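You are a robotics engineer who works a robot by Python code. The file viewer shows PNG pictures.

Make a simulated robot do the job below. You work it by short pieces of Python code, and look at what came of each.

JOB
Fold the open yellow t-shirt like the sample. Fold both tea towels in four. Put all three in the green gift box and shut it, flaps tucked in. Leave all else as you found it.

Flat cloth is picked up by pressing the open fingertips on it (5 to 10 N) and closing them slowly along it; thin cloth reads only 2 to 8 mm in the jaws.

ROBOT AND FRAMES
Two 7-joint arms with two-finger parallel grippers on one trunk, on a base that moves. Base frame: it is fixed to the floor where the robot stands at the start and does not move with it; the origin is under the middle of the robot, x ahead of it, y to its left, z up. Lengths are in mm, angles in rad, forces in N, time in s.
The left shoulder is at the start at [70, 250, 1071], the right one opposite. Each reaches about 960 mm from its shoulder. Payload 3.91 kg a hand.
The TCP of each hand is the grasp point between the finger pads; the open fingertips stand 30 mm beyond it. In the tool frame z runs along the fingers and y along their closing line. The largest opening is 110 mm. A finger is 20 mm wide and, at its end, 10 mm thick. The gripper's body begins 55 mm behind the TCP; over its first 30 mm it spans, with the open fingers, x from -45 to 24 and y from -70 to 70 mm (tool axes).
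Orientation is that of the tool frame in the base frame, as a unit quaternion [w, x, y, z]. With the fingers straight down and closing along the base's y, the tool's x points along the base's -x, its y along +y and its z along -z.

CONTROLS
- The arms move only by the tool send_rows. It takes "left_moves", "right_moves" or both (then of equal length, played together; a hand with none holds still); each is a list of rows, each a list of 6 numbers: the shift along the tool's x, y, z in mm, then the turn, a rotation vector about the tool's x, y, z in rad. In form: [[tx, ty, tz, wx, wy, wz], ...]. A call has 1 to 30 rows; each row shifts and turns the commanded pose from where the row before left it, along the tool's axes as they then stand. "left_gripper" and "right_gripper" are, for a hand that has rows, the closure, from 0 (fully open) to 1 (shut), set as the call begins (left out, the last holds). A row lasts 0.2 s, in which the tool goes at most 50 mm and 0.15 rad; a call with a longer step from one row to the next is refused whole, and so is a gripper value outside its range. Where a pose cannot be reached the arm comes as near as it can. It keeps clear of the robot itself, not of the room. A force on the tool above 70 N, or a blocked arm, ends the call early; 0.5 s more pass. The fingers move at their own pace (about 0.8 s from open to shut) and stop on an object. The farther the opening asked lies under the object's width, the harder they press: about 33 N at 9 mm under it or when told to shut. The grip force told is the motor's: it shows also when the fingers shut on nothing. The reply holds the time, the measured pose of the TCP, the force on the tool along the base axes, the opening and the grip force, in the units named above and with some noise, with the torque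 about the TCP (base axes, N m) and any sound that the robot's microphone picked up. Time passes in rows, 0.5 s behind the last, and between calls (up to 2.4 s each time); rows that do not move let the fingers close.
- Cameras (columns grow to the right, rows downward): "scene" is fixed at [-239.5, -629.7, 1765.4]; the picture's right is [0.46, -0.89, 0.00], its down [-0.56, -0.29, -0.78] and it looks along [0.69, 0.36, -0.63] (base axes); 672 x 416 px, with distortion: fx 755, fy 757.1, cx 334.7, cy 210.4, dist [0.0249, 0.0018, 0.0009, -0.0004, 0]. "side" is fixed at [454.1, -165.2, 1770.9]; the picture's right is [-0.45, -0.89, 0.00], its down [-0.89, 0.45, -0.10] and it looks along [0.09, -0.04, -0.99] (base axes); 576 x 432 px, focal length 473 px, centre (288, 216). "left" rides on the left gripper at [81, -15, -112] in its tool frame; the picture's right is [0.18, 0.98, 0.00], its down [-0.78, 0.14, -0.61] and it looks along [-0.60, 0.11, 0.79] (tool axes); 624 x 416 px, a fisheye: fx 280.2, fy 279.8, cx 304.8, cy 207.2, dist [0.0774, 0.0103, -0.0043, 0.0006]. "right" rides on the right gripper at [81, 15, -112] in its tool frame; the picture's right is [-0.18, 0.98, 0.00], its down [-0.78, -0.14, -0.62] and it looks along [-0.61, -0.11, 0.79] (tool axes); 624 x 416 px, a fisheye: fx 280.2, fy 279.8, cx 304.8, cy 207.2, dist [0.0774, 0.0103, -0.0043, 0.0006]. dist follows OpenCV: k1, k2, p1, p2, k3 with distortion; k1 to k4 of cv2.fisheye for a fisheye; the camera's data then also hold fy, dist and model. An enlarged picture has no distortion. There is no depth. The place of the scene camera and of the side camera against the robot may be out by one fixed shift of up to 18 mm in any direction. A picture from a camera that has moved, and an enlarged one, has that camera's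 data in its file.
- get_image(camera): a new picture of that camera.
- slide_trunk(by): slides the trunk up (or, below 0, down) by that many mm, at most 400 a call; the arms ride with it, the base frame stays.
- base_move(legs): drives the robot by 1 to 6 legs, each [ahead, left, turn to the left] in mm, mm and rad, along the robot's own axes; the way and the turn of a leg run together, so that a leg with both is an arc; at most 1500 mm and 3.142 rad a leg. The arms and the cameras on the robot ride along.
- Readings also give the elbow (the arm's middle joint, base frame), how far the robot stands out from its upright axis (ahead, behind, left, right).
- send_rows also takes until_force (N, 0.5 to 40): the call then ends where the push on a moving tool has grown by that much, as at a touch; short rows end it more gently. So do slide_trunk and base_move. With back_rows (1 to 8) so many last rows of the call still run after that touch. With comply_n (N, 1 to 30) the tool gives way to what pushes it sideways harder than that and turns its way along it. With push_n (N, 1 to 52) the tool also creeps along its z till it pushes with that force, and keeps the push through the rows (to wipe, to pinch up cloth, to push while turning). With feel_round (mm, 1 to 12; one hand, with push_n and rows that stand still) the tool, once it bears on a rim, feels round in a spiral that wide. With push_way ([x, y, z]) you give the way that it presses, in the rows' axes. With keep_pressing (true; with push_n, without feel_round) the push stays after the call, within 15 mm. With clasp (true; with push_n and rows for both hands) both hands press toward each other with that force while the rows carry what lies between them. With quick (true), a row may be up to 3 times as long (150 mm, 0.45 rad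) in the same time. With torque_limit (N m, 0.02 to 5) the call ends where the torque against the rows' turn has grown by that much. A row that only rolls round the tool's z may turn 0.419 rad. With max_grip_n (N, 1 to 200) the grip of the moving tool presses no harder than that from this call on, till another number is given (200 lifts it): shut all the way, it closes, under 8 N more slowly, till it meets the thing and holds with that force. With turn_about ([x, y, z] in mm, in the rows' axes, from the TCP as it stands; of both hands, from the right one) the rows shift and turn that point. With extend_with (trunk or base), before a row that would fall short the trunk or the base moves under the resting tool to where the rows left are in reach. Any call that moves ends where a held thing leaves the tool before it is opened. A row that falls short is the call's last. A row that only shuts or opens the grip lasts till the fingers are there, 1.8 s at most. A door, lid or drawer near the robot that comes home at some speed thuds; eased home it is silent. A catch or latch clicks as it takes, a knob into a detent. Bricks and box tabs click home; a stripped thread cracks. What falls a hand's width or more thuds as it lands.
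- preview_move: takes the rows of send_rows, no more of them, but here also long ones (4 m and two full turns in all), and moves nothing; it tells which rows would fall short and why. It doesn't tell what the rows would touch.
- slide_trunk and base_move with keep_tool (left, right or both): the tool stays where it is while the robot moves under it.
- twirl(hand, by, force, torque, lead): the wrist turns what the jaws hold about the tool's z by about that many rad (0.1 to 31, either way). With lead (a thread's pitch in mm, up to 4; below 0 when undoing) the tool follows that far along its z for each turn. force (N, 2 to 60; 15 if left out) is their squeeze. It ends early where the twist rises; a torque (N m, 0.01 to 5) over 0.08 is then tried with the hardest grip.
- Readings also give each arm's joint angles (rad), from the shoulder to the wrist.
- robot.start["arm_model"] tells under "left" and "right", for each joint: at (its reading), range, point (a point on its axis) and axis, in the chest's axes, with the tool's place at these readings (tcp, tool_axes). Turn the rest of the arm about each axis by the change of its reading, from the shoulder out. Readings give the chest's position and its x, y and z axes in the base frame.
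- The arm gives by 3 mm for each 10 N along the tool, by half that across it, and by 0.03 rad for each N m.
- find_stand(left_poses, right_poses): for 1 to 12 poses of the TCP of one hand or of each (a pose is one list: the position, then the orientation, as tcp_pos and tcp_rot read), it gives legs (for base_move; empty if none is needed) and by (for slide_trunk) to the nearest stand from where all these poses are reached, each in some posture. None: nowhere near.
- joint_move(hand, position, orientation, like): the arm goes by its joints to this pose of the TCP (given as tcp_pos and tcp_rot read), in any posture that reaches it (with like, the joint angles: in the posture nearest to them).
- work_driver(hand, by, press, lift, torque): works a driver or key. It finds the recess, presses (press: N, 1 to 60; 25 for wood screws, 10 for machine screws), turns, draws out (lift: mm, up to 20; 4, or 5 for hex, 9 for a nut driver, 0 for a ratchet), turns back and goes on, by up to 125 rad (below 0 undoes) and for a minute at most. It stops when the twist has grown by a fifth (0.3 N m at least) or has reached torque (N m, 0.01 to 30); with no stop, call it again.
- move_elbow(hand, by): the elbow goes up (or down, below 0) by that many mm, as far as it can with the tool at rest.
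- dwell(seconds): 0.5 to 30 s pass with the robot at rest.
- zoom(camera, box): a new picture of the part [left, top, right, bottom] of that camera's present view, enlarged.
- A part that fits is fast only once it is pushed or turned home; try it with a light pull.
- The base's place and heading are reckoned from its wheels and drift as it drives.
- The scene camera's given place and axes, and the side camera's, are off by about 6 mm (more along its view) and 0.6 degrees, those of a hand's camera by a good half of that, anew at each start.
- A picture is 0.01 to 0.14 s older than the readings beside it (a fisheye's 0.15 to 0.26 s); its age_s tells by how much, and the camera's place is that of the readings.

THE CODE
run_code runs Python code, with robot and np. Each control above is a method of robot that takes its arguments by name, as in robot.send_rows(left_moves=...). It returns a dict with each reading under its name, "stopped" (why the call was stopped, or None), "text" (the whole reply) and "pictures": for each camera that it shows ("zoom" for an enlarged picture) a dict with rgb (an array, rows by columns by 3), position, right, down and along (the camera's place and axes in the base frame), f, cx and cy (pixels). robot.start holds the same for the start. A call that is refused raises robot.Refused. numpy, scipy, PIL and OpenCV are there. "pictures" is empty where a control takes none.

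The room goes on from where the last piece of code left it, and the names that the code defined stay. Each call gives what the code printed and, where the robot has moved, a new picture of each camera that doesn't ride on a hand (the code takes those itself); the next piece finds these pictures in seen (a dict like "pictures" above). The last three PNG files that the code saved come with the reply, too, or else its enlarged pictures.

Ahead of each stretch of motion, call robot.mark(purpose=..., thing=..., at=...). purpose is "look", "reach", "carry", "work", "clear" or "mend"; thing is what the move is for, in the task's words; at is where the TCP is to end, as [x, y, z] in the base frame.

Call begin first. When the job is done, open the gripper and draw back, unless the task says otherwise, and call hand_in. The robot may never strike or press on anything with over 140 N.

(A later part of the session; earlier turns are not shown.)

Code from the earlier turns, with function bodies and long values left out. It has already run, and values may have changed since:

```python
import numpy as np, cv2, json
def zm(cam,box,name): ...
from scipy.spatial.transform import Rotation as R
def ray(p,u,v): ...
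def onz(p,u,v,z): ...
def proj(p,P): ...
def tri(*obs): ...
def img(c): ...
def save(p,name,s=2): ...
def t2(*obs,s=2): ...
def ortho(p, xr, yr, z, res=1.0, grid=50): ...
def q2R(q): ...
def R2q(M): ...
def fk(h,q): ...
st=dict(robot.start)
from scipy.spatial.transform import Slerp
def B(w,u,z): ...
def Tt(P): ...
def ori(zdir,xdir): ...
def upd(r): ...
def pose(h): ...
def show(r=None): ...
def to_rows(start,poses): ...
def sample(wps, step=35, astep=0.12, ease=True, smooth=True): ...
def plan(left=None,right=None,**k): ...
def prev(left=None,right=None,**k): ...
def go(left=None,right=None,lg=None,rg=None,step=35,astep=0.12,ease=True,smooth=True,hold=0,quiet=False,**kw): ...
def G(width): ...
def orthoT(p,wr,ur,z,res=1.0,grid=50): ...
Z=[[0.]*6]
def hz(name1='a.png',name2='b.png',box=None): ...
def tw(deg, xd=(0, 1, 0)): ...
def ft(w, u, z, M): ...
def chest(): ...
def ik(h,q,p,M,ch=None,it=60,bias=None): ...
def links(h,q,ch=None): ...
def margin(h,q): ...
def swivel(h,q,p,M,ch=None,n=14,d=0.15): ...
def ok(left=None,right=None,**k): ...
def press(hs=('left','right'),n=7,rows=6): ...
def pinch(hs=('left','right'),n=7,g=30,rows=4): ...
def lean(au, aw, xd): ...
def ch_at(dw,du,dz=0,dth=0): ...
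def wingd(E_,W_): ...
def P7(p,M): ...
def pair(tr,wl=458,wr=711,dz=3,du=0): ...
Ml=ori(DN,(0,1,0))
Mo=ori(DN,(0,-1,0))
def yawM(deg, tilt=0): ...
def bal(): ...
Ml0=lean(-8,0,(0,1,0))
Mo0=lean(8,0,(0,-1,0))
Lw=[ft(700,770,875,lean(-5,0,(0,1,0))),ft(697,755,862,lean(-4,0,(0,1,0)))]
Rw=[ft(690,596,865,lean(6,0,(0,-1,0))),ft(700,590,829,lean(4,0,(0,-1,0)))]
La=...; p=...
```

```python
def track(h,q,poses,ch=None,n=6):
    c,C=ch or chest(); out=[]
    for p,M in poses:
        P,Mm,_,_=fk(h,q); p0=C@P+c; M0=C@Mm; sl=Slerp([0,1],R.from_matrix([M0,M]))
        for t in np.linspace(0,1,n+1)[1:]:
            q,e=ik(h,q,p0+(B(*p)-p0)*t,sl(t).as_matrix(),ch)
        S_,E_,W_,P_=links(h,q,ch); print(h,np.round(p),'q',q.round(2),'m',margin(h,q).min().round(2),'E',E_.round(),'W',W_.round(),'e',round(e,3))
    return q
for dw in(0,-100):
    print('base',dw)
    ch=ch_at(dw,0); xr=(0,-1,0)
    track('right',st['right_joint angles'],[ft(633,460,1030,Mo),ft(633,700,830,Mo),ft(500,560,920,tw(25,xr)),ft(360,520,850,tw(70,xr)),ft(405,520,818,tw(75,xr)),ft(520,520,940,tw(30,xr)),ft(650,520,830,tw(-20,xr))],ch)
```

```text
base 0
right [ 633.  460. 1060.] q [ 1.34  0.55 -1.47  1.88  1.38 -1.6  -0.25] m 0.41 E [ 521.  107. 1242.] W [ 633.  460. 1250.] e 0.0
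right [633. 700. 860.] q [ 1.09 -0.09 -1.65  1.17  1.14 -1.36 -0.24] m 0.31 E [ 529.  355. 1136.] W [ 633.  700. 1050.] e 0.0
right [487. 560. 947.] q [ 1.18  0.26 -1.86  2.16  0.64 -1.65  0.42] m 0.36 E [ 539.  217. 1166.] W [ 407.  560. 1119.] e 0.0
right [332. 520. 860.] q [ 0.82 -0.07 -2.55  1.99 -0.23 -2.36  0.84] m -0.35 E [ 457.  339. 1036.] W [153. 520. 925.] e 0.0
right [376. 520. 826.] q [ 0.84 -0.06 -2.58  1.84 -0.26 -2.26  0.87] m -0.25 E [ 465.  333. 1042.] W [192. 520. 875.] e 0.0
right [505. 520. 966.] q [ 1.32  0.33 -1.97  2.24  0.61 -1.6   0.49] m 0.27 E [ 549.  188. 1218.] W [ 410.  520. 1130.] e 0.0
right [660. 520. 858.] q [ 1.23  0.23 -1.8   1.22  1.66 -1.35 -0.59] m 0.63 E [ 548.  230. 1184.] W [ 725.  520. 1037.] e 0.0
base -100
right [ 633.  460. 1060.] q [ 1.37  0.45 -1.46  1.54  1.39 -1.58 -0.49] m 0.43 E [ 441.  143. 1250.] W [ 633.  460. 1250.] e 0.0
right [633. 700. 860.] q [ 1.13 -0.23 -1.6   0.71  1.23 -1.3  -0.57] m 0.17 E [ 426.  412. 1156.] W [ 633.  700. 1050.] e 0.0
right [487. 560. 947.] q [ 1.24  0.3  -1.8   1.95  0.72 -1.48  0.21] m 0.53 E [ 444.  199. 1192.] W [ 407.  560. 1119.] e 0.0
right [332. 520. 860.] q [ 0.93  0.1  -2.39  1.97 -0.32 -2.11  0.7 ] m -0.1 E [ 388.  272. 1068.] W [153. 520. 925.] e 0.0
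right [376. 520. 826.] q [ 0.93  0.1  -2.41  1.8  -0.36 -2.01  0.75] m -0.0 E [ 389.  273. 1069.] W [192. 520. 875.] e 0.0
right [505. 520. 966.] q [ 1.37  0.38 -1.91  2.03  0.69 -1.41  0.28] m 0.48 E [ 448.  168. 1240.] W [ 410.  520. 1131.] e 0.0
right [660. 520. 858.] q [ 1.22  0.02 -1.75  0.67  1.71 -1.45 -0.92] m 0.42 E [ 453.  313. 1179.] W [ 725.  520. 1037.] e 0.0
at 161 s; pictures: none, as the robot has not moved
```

```python
ch=ch_at(-120,0); xr=(0,-1,0); xl=(0,1,0)
track('right',st['right_joint angles'],[ft(633,400,1030,Mo),ft(633,640,830,Mo),ft(500,500,920,tw(25,xr)),ft(360,455,850,tw(70,xr)),ft(405,455,818,tw(75,xr)),ft(520,455,940,tw(30,xr)),ft(650,455,830,tw(-20,xr))],ch)
track('left',st['left_joint angles'],[ft(460,600,830,Ml),ft(393,400,1030,Ml),ft(393,640,830,Ml),ft(520,640,940,tw(0,xl)),ft(650,640,830,tw(-20,xl))],ch)
Ra=img('right'); save(orthoT(Ra,(400,780),(540,740),819,0.4,25),'a.png',1)
```

```text
right [ 633.  400. 1060.] q [ 1.38  0.55 -1.46  1.51  1.41 -1.57 -0.61] m 0.44 E [ 404.  108. 1255.] W [ 633.  400. 1250.] e 0.0
right [633. 640. 860.] q [ 1.14 -0.09 -1.59  0.83  1.23 -1.3  -0.59] m 0.31 E [ 419.  357. 1155.] W [ 633.  640. 1050.] e 0.0
right [487. 500. 947.] q [ 1.23  0.47 -1.77  2.    0.7  -1.42  0.11] m 0.51 E [ 402.  137. 1194.] W [ 407.  500. 1119.] e 0.0
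right [332. 455. 860.] q [ 0.87  0.37 -2.31  2.05 -0.55 -1.96  0.57] m 0.04 E [ 339.  167. 1067.] W [153. 455. 925.] e 0.0
right [376. 455. 826.] q [ 0.87  0.35 -2.3   1.87 -0.58 -1.87  0.64] m 0.13 E [ 341.  174. 1066.] W [192. 455. 875.] e 0.0
right [505. 455. 966.] q [ 1.36  0.57 -1.89  2.07  0.65 -1.34  0.16] m 0.44 E [ 398.  102. 1241.] W [ 410.  455. 1131.] e 0.0
right [660. 455. 858.] q [ 1.23  0.1  -1.76  0.66  1.73 -1.46 -1.02] m 0.5 E [ 434.  279. 1184.] W [ 725.  455. 1037.] e 0.0
left [460. 600. 860.] q [ 1.22  0.41 -1.87  1.75  1.15 -1.22 -0.1 ] m 0.69 E [ 406.  941. 1184.] W [ 460.  600. 1050.] e 0.0
left [ 393.  400. 1060.] q [ 1.43 -0.04 -1.63  1.74  1.42 -1.55  0.21] m 0.36 E [ 452.  766. 1260.] W [ 393.  400. 1250.] e 0.0
left [393. 640. 860.] q [ 1.21  0.53 -1.94  1.97  1.03 -1.22  0.03] m 0.54 E [ 386.  985. 1185.] W [ 393.  640. 1050.] e 0.0
left [520. 640. 970.] q [ 1.41  0.51 -1.79  1.78  1.37 -1.31 -0.26] m 0.69 E [ 409.  980. 1258.] W [ 520.  640. 1160.] e 0.0
left [660. 640. 858.] q [ 1.22  0.09 -1.74  0.65  1.7  -1.47 -1.02] m 0.49 E [ 432.  816. 1180.] W [ 725.  640. 1037.] e 0.0
at 161 s; pictures: a.png
```

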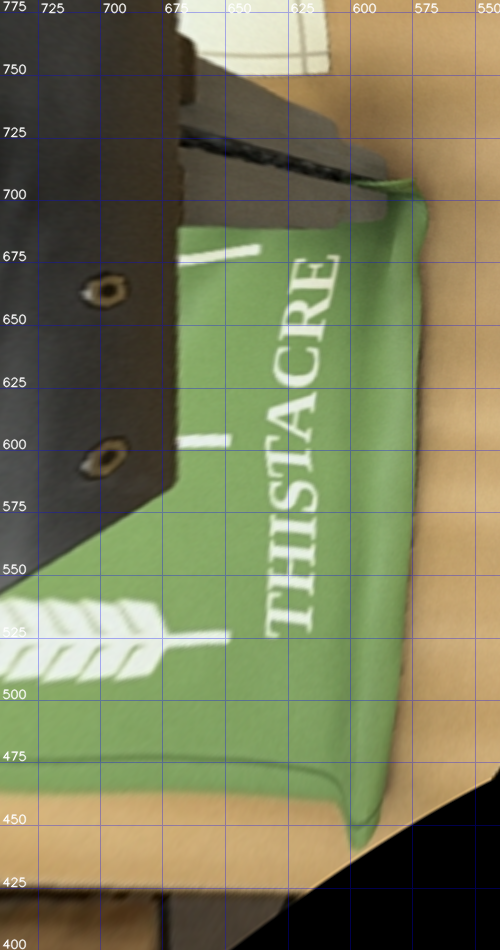

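```python
Mn=lean(0,3.3,(0,1,0))
Lw=[ft(600,745,885,Ml),ft(480,660,885,Mn),ft(460,610,865,Mn)]
robot.mark(purpose='mend',thing='green tea towel',at=[float(v) for v in B(460,608,850)])
if ok(Lw,step=35):
    r=go(Lw,None,lg=G(36),step=35)
    La=img('left'); save(orthoT(La,(400,620),(540,720),819,0.25,25),'a.png',1)
```

```text
10 rows: every row is in reach
  > left joints allow a turn about the tool's z of: [3.665, -3.665]
left wuz [458.4 609.4 894.1] z [ 0.06  0.   -1.  ] x [-0.  1.  0.] F [0.1 0.2 0.1] w 34.9 gf 0.0 elb [ 506.  964. 1169.] q [ 1.16  0.48 -1.9   2.15  0.92 -1.39  0.23]
right wuz [699.8 587.5 859.3] z [-0.01  0.07 -1.  ] x [ 0.01 -1.   -0.07] F [ 0.  -0.2  0.6] w 2.5 gf 19.7 elb [ 532.  254. 1141.] q [ 1.11  0.16 -1.59  1.25  1.19 -1.28 -0.44]
t 163.1 base [102. 549.] -0.096 chest z 1319.5
at 163 s; pictures: scene, side, a.png
```

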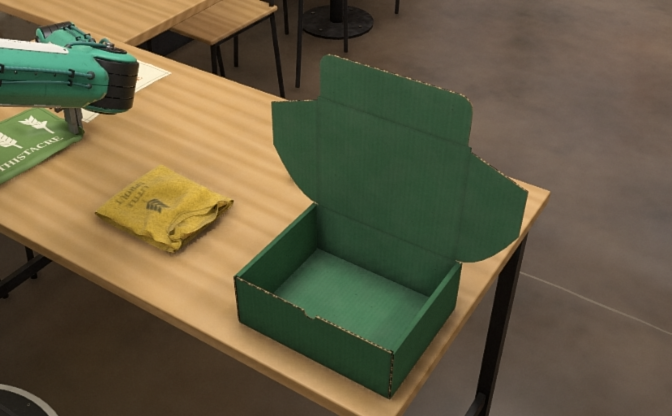

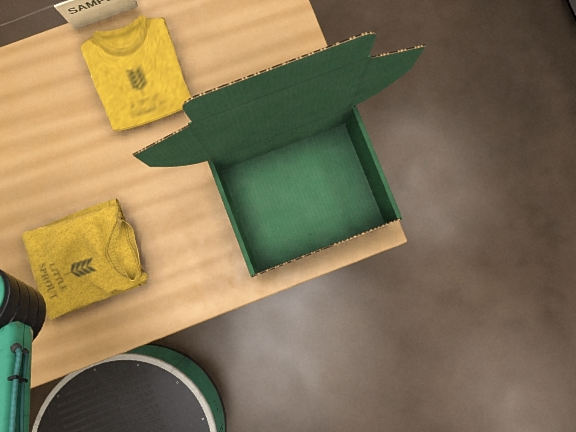

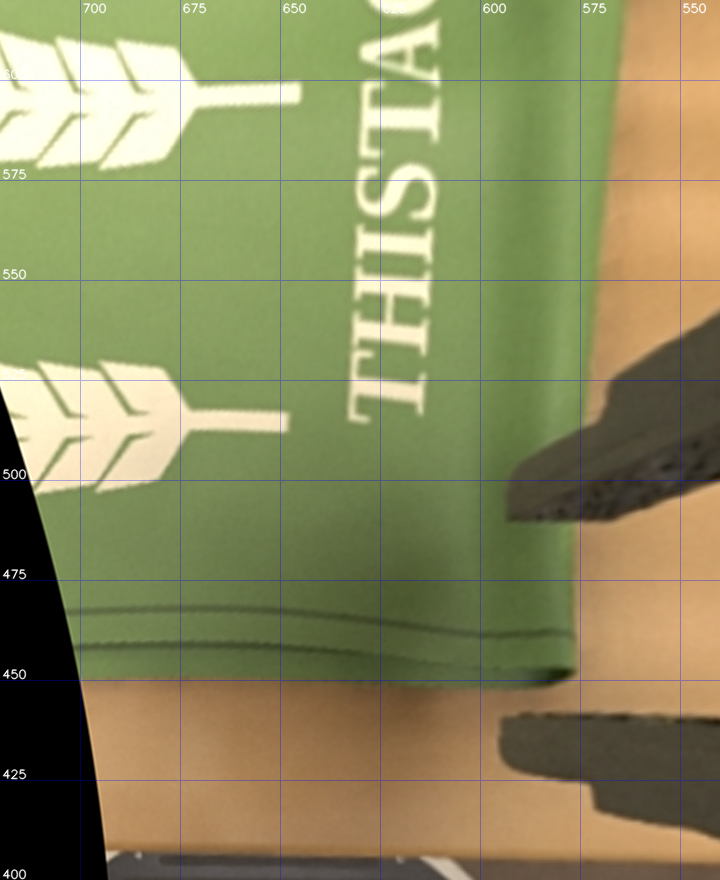

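```python
r=go([ft(463,602,826,Mn)],None,step=20,quiet=True)
press(hs=('left',),n=8,rows=4); bal()
t0=st['time']
r=upd(robot.send_rows(left_moves=[[0,2.0,0,-0.025,0,0]]*4+Z,left_gripper=1,push_n=8,max_grip_n=7)); show(r); print(st['time']-t0); bal()
p=zm('left',[210,100,410,240],'a.png'); save(p,'a.png',1.4)
```

```text
> left_mean force: [0.38, 0.37, 2.59]
  > right_mean force: [-0.25, -0.04, 0.15]
  > left joints allow a turn about the tool's z of: [3.665, -4.189]
left wuz [461.9 602.1 850.4] z [ 0.06 -0.   -1.  ] x [0.01 1.   0.  ] F [0.6 1.3 8. ] w 34.9 gf 0.1 elb [ 502.  951. 1149.] q [ 1.11  0.44 -1.94  2.05  0.85 -1.32  0.21]
right wuz [699.8 587.7 859.6] z [-0.    0.07 -1.  ] x [ 0.01 -1.   -0.07] F [-0.2 -0.1  0.1] w 2.5 gf 19.3 elb [ 532.  254. 1142.] q [ 1.11  0.16 -1.59  1.25  1.19 -1.28 -0.44]
t 165.0 base [102. 549.] -0.096 chest z 1319.7
left tool torque [ 0.197  0.061 -0.006] tool force [ 1.3  1.1 -7.9] y is [ 1.   -0.01  0.06]
right tool torque [ 0.046 -0.044 -0.003] tool force [ 0.1  0.2 -0.1] y is [-1.   -0.01  0.  ]
  > left joints allow a turn about the tool's z of: [3.84, -4.189]
left wuz [467.9 601.8 851.4] z [ 0.15 -0.   -0.99] x [ 0.01  1.   -0.  ] F [-6.6  1.2  8.4] w 20.6 gf 3.9 elb [ 501.  950. 1147.] q [ 1.1   0.44 -1.96  2.07  0.74 -1.35  0.26]
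right wuz [700.  587.6 859.4] z [-0.01  0.07 -1.  ] x [ 0.01 -1.   -0.07] F [-0.3 -0.   0.3] w 2.5 gf 19.2 elb [ 532.  254. 1142.] q [ 1.11  0.16 -1.59  1.25  1.19 -1.28 -0.44]
t 166.5 base [102. 549.] -0.096 chest z 1319.5
1.5
left tool torque [ 0.429  0.07  -0.01 ] tool force [ 1.1 -5.3 -9.3] y is [ 0.99 -0.01  0.15]
right tool torque [ 0.031 -0.003  0.008] tool force [ 0.   0.3 -0.3] y is [-1.   -0.01  0.  ]
at 167 s; pictures: scene, side, a.png
```

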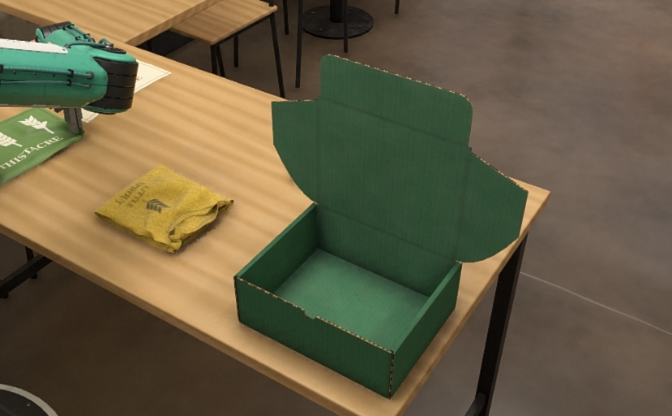

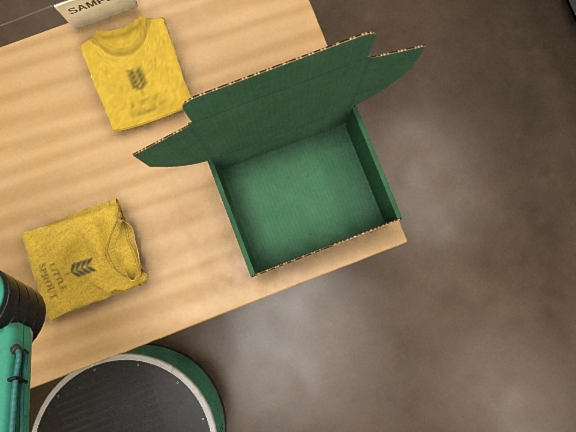

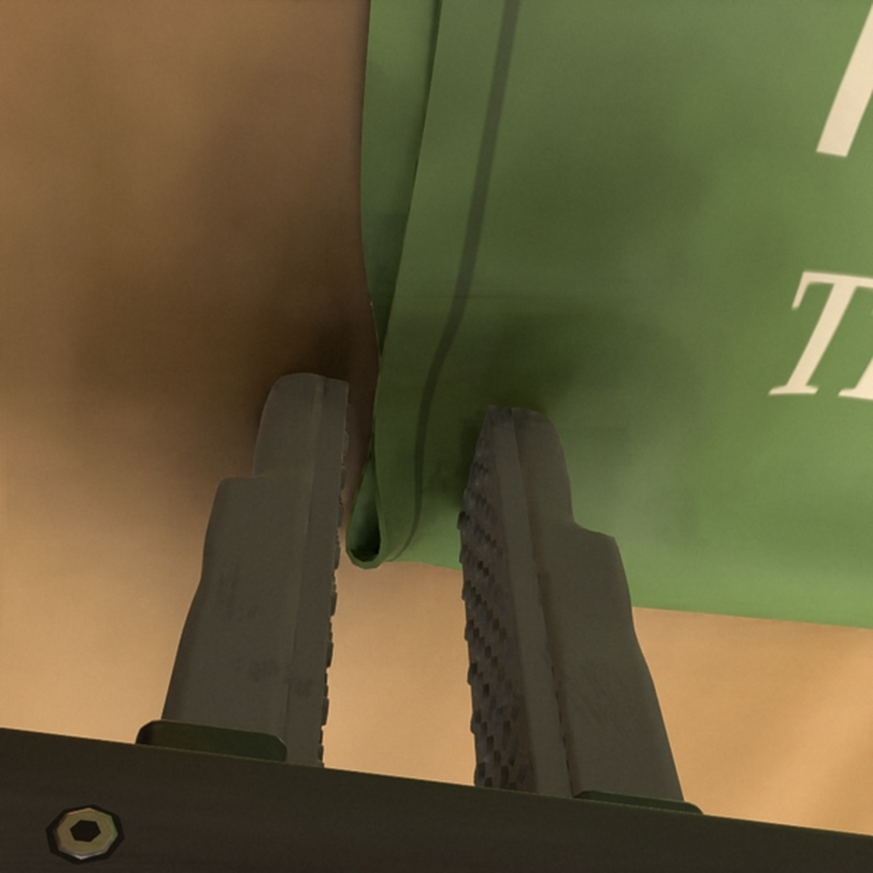

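```python
r=upd(robot.send_rows(left_moves=Z*3,left_gripper=1,push_n=6,max_grip_n=20)); show(r)
p=zm('left',[210,100,410,240],'a.png'); save(p,'a.png',1.4)
```

```text
> left_mean force: [0.08, 0.58, 6.36]
  > right_mean force: [-0.41, -0.09, 0.26]
  > left joints allow a turn about the tool's z of: [3.84, -4.189]
left wuz [470.4 601.8 851.3] z [ 0.17 -0.01 -0.99] x [ 0.    1.   -0.01] F [0.1 0.  9.2] w 3.1 gf 24.3 elb [ 501.  951. 1147.] q [ 1.1   0.44 -1.96  2.07  0.73 -1.35  0.27]
right wuz [699.9 587.6 859.6] z [-0.    0.07 -1.  ] x [ 0.01 -1.   -0.07] F [-0.5  0.2  0.3] w 2.5 gf 19.1 elb [ 532.  254. 1142.] q [ 1.11  0.16 -1.59  1.25  1.19 -1.28 -0.44]
t 167.8 base [102. 549.] -0.096 chest z 1319.6
at 168 s; pictures: scene, side, a.png
```

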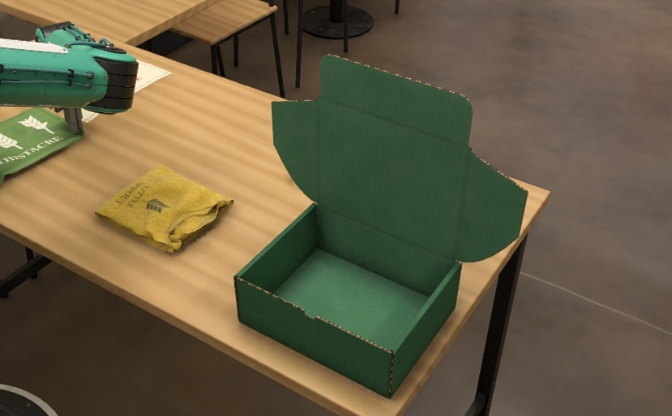

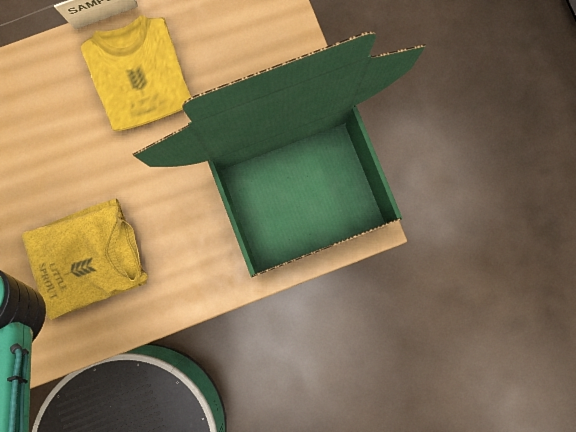

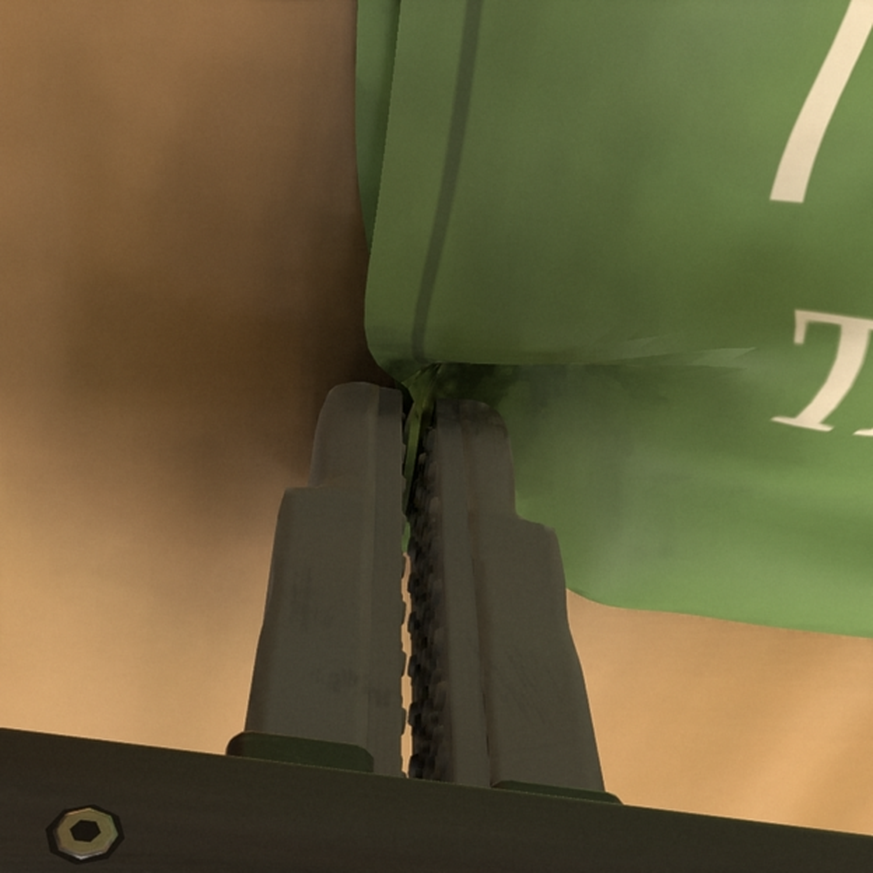

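```python
Lw=[ft(472,596,860,Ml),ft(470,510,950,Ml),ft(470,420,1035,Ml)]
Rw=[ft(699,590,860,Mo),ft(698,507,950,Mo),ft(698,417,1035,Mo)]
robot.mark(purpose='mend',thing='green tea towel',at=[float(v) for v in B(393,640,860)])
if ok(Lw,Rw,step=26):
    r=go(Lw,Rw,step=26)
    hz(box=[100,0,520,330])
    p=zm('scene',[0,20,200,220],'c.png'); save(p,'c.png',1.5)
```

```text
13 rows: every row is in reach
  > left joints allow a turn about the tool's z of: [3.316, -2.793]
  > right joints allow a turn about the tool's z of: [3.491, -2.443]
left wuz [ 470.1  418.4 1060.4] z [-0.01  0.01 -1.  ] x [0.   1.   0.01] F [ 0.3  0.2 -0.3] w 2.2 gf 19.5 elb [ 566.  775. 1234.] q [ 1.35 -0.   -1.58  1.9   1.37 -1.64  0.32]
right wuz [ 696.7  416.4 1064.4] z [ 0.  0. -1.] x [-0.01 -1.   -0.  ] F [ 0.  -0.1 -0.5] w 2.5 gf 19.6 elb [ 514.   92. 1251.] q [ 1.36  0.59 -1.46  1.72  1.39 -1.59 -0.44]
t 171.5 base [102. 549.] -0.096 chest z 1320.1
at 174 s; pictures: scene, side, a.png, b.png, c.png
```

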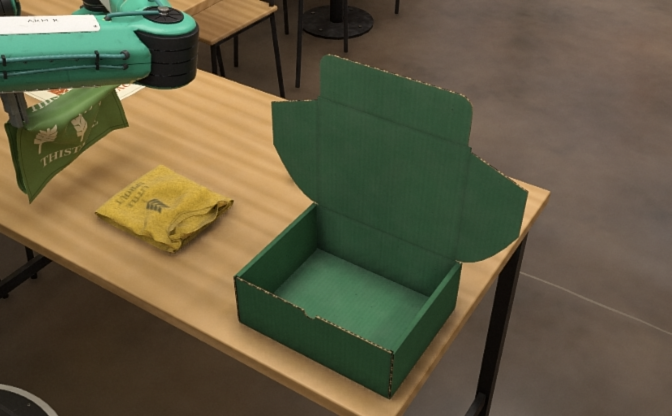

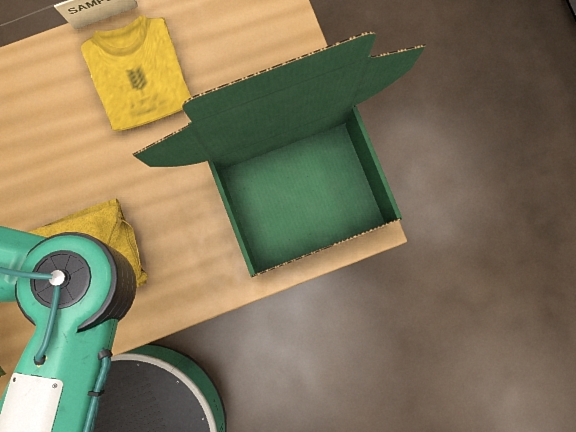

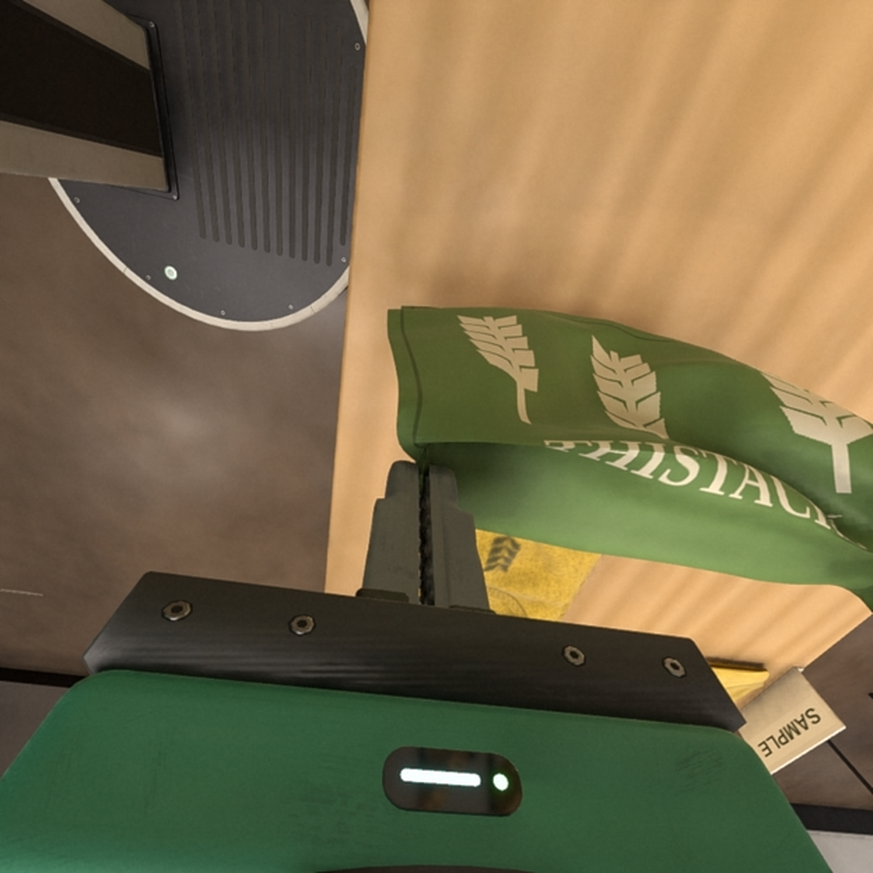

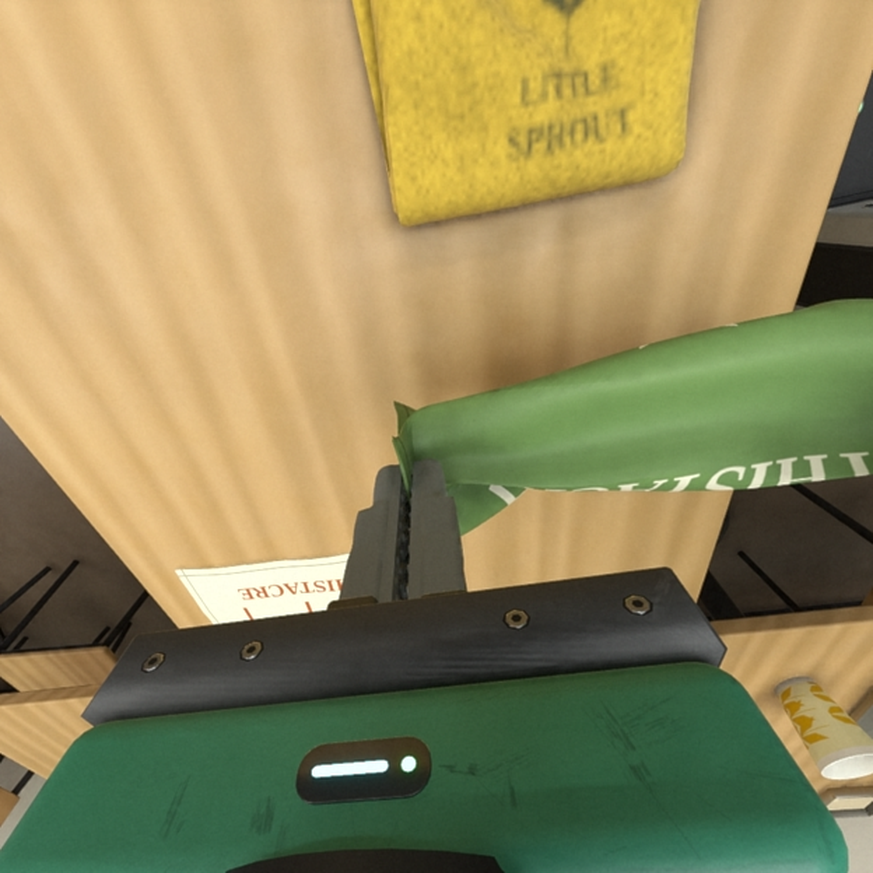

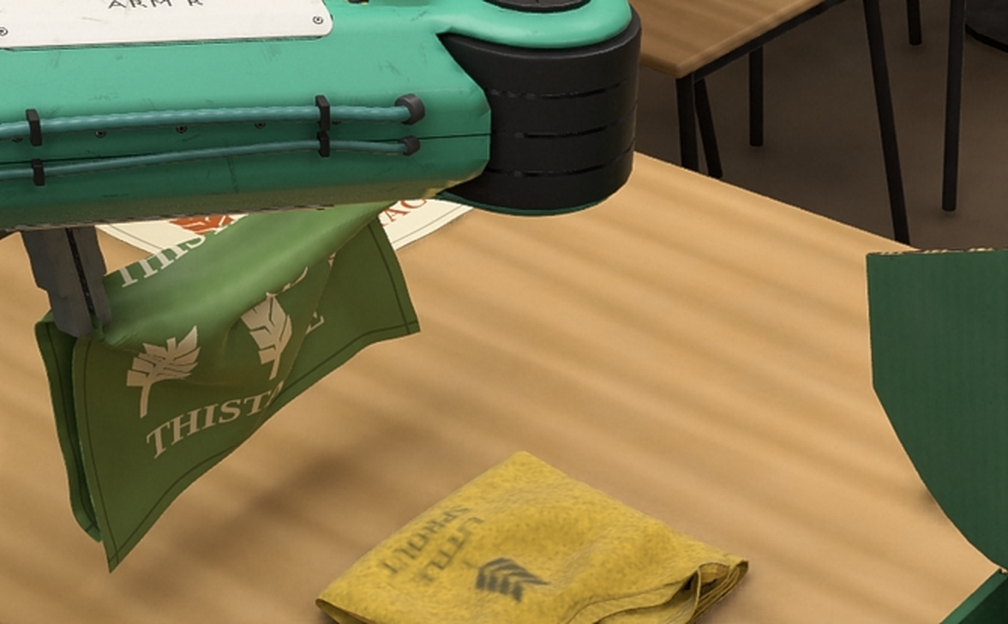

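```python
r=upd(robot.base_move(legs=[[-120,0,0]])); show(r)
tr=[(560,1040),(715,1035),(700,1003),(620,930),(540,865),(490,836),(455,829)]
Lw=[ft(408,u,z+1,Ml) for u,z in tr]; Rw=[ft(640,u-3,z,Mo) for u,z in tr]
Lw[0]=ft(385,560,1041,Ml); Rw[0]=ft(616,557,1040,Mo)
if ok(Lw,Rw,step=28):
    r=go(Lw[:2],Rw[:2],step=32,quiet=True)
    r=go(Lw[2:],Rw[2:],step=22)
    La=img('left');Ra=img('right')
    save(np.hstack([orthoT(La,(340,700),(420,620),819,0.4,25),orthoT(Ra,(340,700),(400,700),819,0.4,25)]),'a.png',1)
    p=zm('scene',[0,100,180,260],'c.png'); save(p,'c.png',1.5)
```

```text
left wuz [ 354.8  419.5 1059.8] z [-0.  0. -1.] x [-0.  1.  0.] F [0.5 0.3 0. ] w 2.2 gf 19.9 elb [ 449.  776. 1234.] q [ 1.35 -0.   -1.58  1.9   1.36 -1.63  0.33]
right wuz [ 581.8  417.6 1063.9] z [ 0.  0. -1.] x [-0. -1. -0.] F [-0.3 -0.3 -0.1] w 2.5 gf 19.4 elb [ 399.   93. 1251.] q [ 1.36  0.58 -1.46  1.72  1.39 -1.59 -0.44]
t 175.5 base [-11. 545.] -0.09 chest z 1320.1
24 rows: every row is in reach
  > left joints allow a turn about the tool's z of: [3.142, -3.665]
  > right joints allow a turn about the tool's z of: [4.189, -2.269]
left wuz [408.  453.5 859.6] z [ 0.  0. -1.] x [-0.  1.  0.] F [0.6 0.4 0.6] w 2.2 gf 19.5 elb [ 404.  819. 1119.] q [ 1.05  0.1  -1.73  1.64  1.03 -1.42  0.05]
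right wuz [639.7 451.1 858.9] z [-0.01  0.   -1.  ] x [ 0. -1. -0.] F [-0.7  0.2  0.9] w 2.5 gf 19.9 elb [ 410.  180. 1161.] q [ 1.14  0.35 -1.58  1.22  1.25 -1.29 -0.65]
t 184.3 base [-11. 545.] -0.09 chest z 1319.9
at 184 s; pictures: scene, side, a.png, c.png
```

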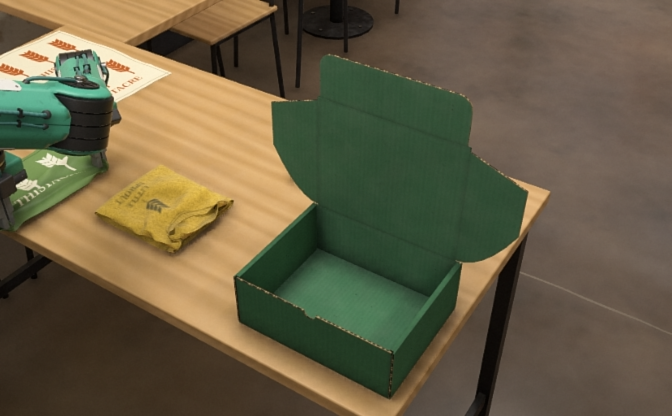

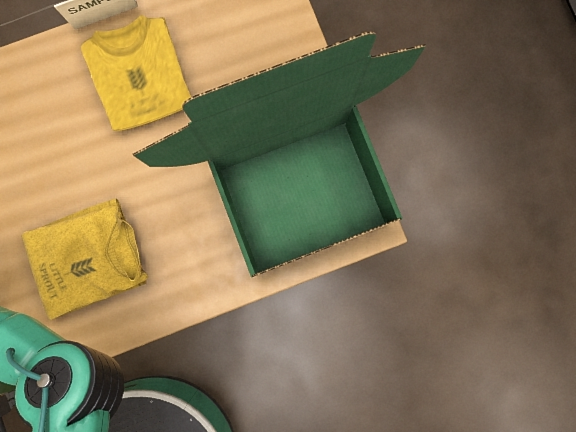

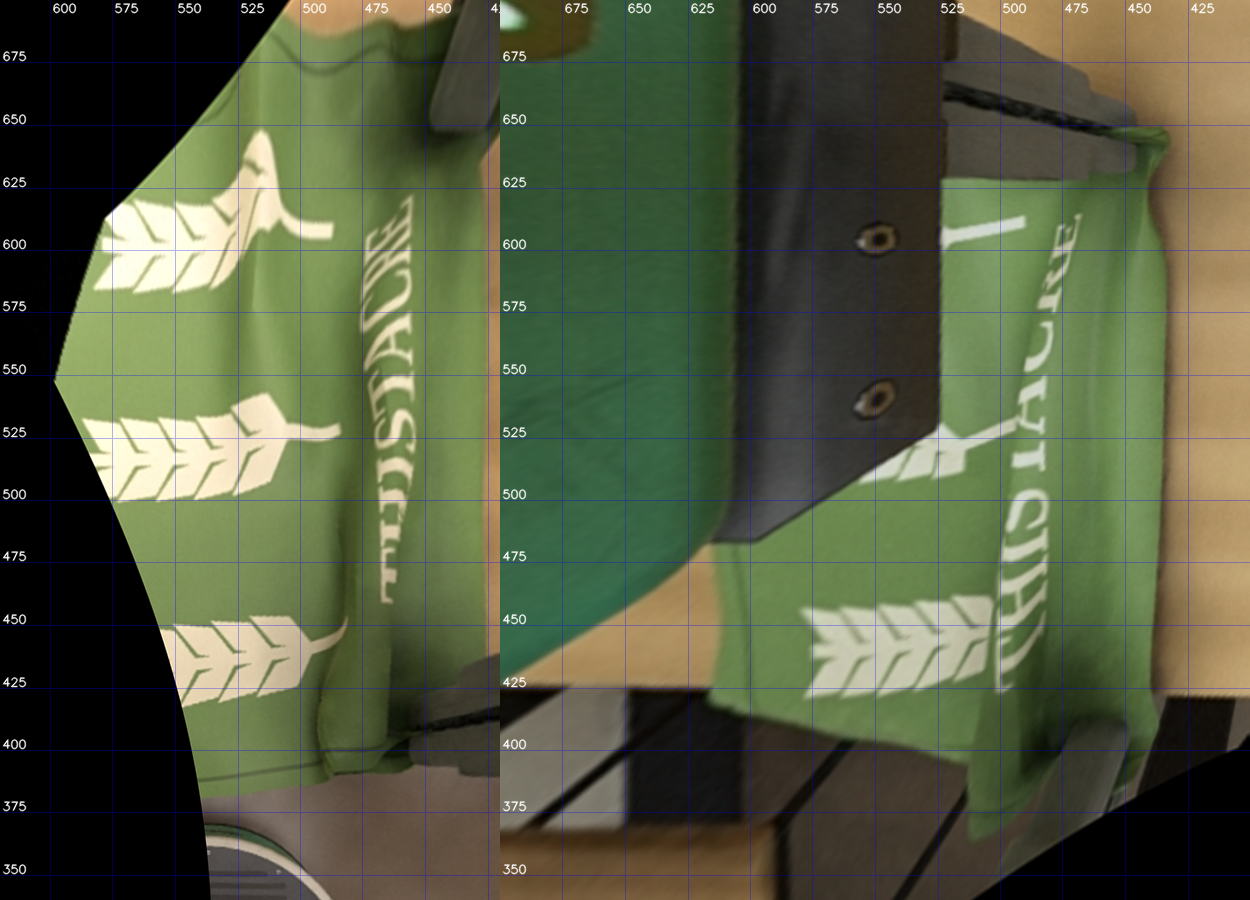

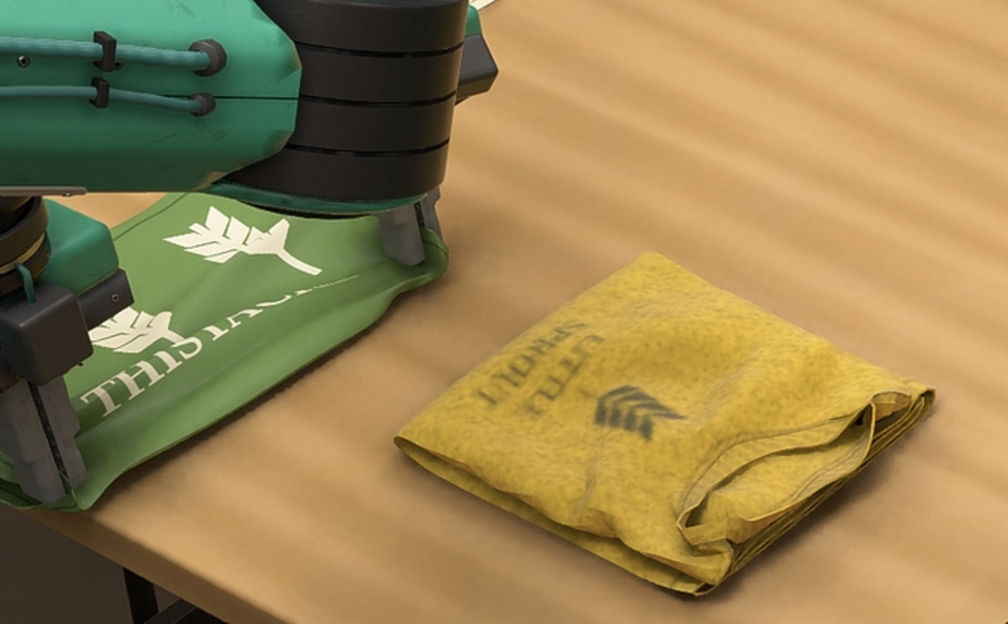

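```python
p=zm('left',[130,0,400,220],'a.png'); save(p,'a.png',1.4)
p=zm('left',[380,40,624,300],'b.png'); save(p,'b.png',1.2)
p=zm('right',[380,100,624,300],'c.png'); save(p,'c.png',1.4)
```

```text
at 184 s; pictures: a.png, b.png, c.png
```

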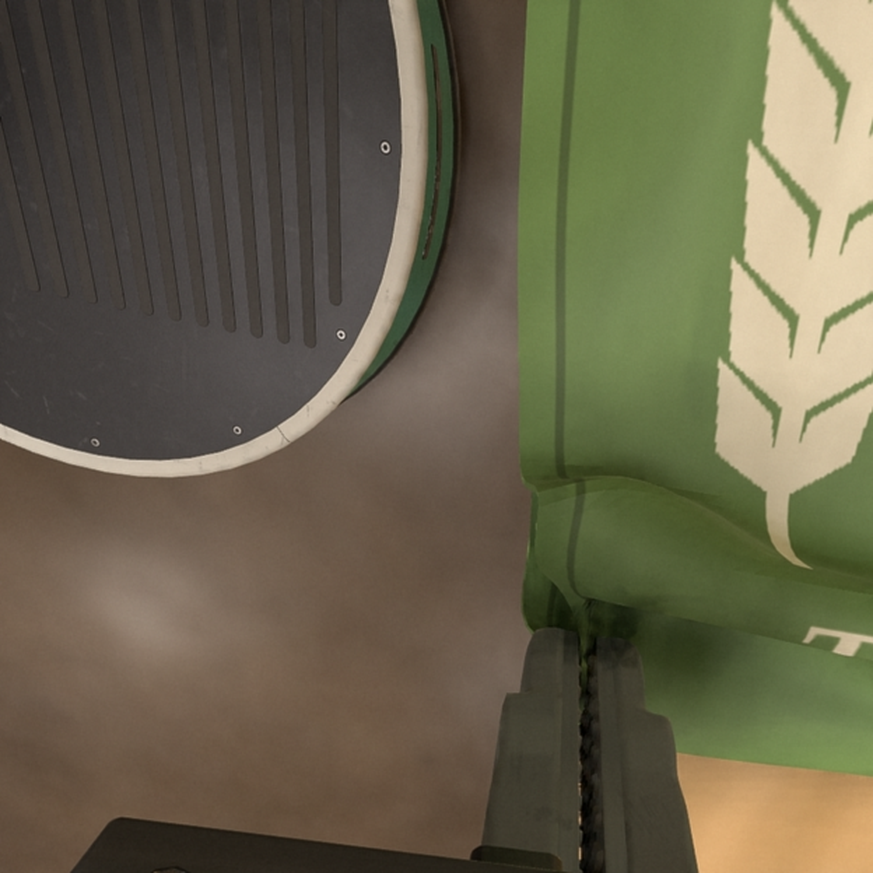

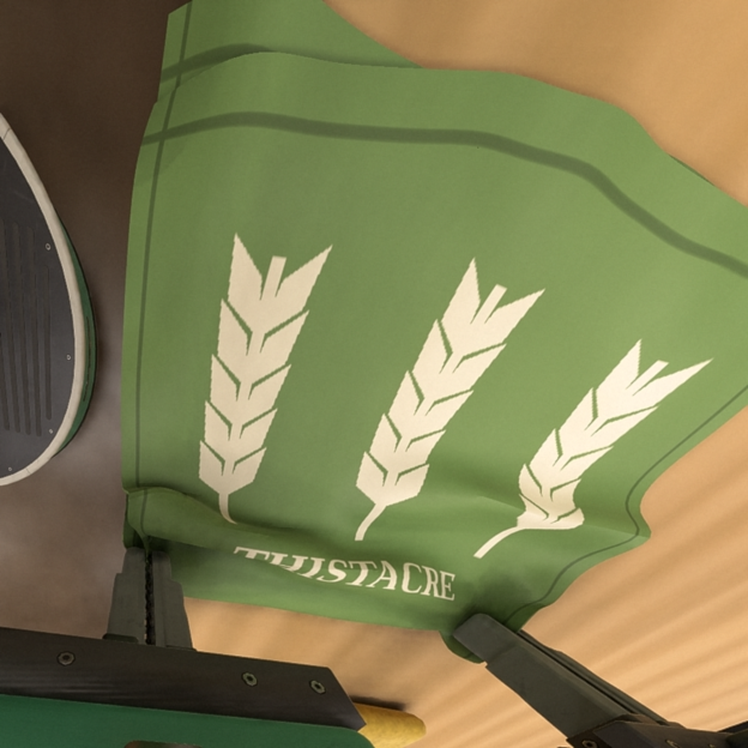

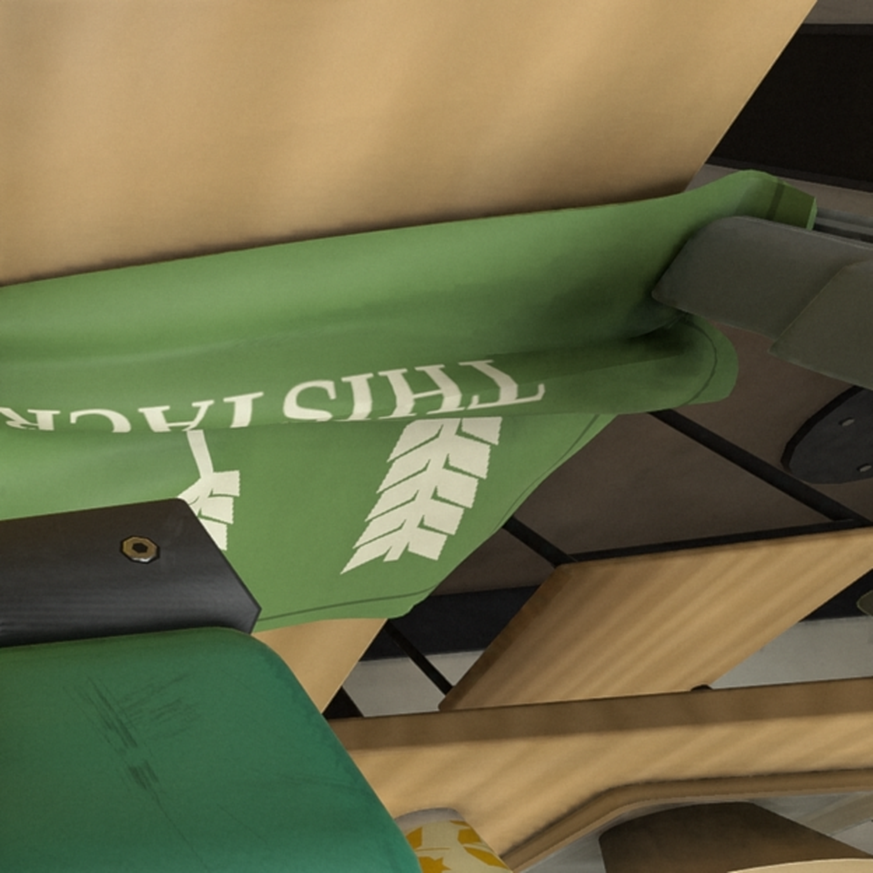

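```python
r=upd(robot.send_rows(left_moves=Z,left_gripper=G(30),max_grip_n=20))
Lw=[ft(400,456,860,Ml),ft(440,520,900,Ml),ft(500,600,915,Ml)]
if ok(Lw,step=30):
    r=go(Lw,None,step=30)
    La=img('left')
    save(orthoT(La,(340,720),(400,700),819,0.4,25),'a.png',1)
    p=zm('left',[60,20,560,300],'b.png'); save(p,'b.png',1.6)
    p=zm('scene',[0,120,130,250],'c.png'); save(p,'c.png',1.5)
```

```text
9 rows: every row is in reach
  > left joints allow a turn about the tool's z of: [2.793, -3.665]
left wuz [500.1 600.3 945.2] z [-0. -0. -1.] x [-0.  1. -0.] F [ 0.1  0.  -0.2] w 30.3 gf 0.0 elb [ 402.  955. 1189.] q [ 1.21  0.45 -1.61  1.79  1.2  -1.45 -0.2 ]
right wuz [640.  451.8 859. ] z [-0.01  0.   -1.  ] x [ 0.01 -1.   -0.  ] F [-0.3 -0.2  0.7] w 2.5 gf 18.7 elb [ 410.  180. 1161.] q [ 1.14  0.35 -1.58  1.22  1.24 -1.29 -0.65]
t 187.5 base [-11. 545.] -0.09 chest z 1319.8
at 188 s; pictures: scene, side, a.png, b.png, c.png
```

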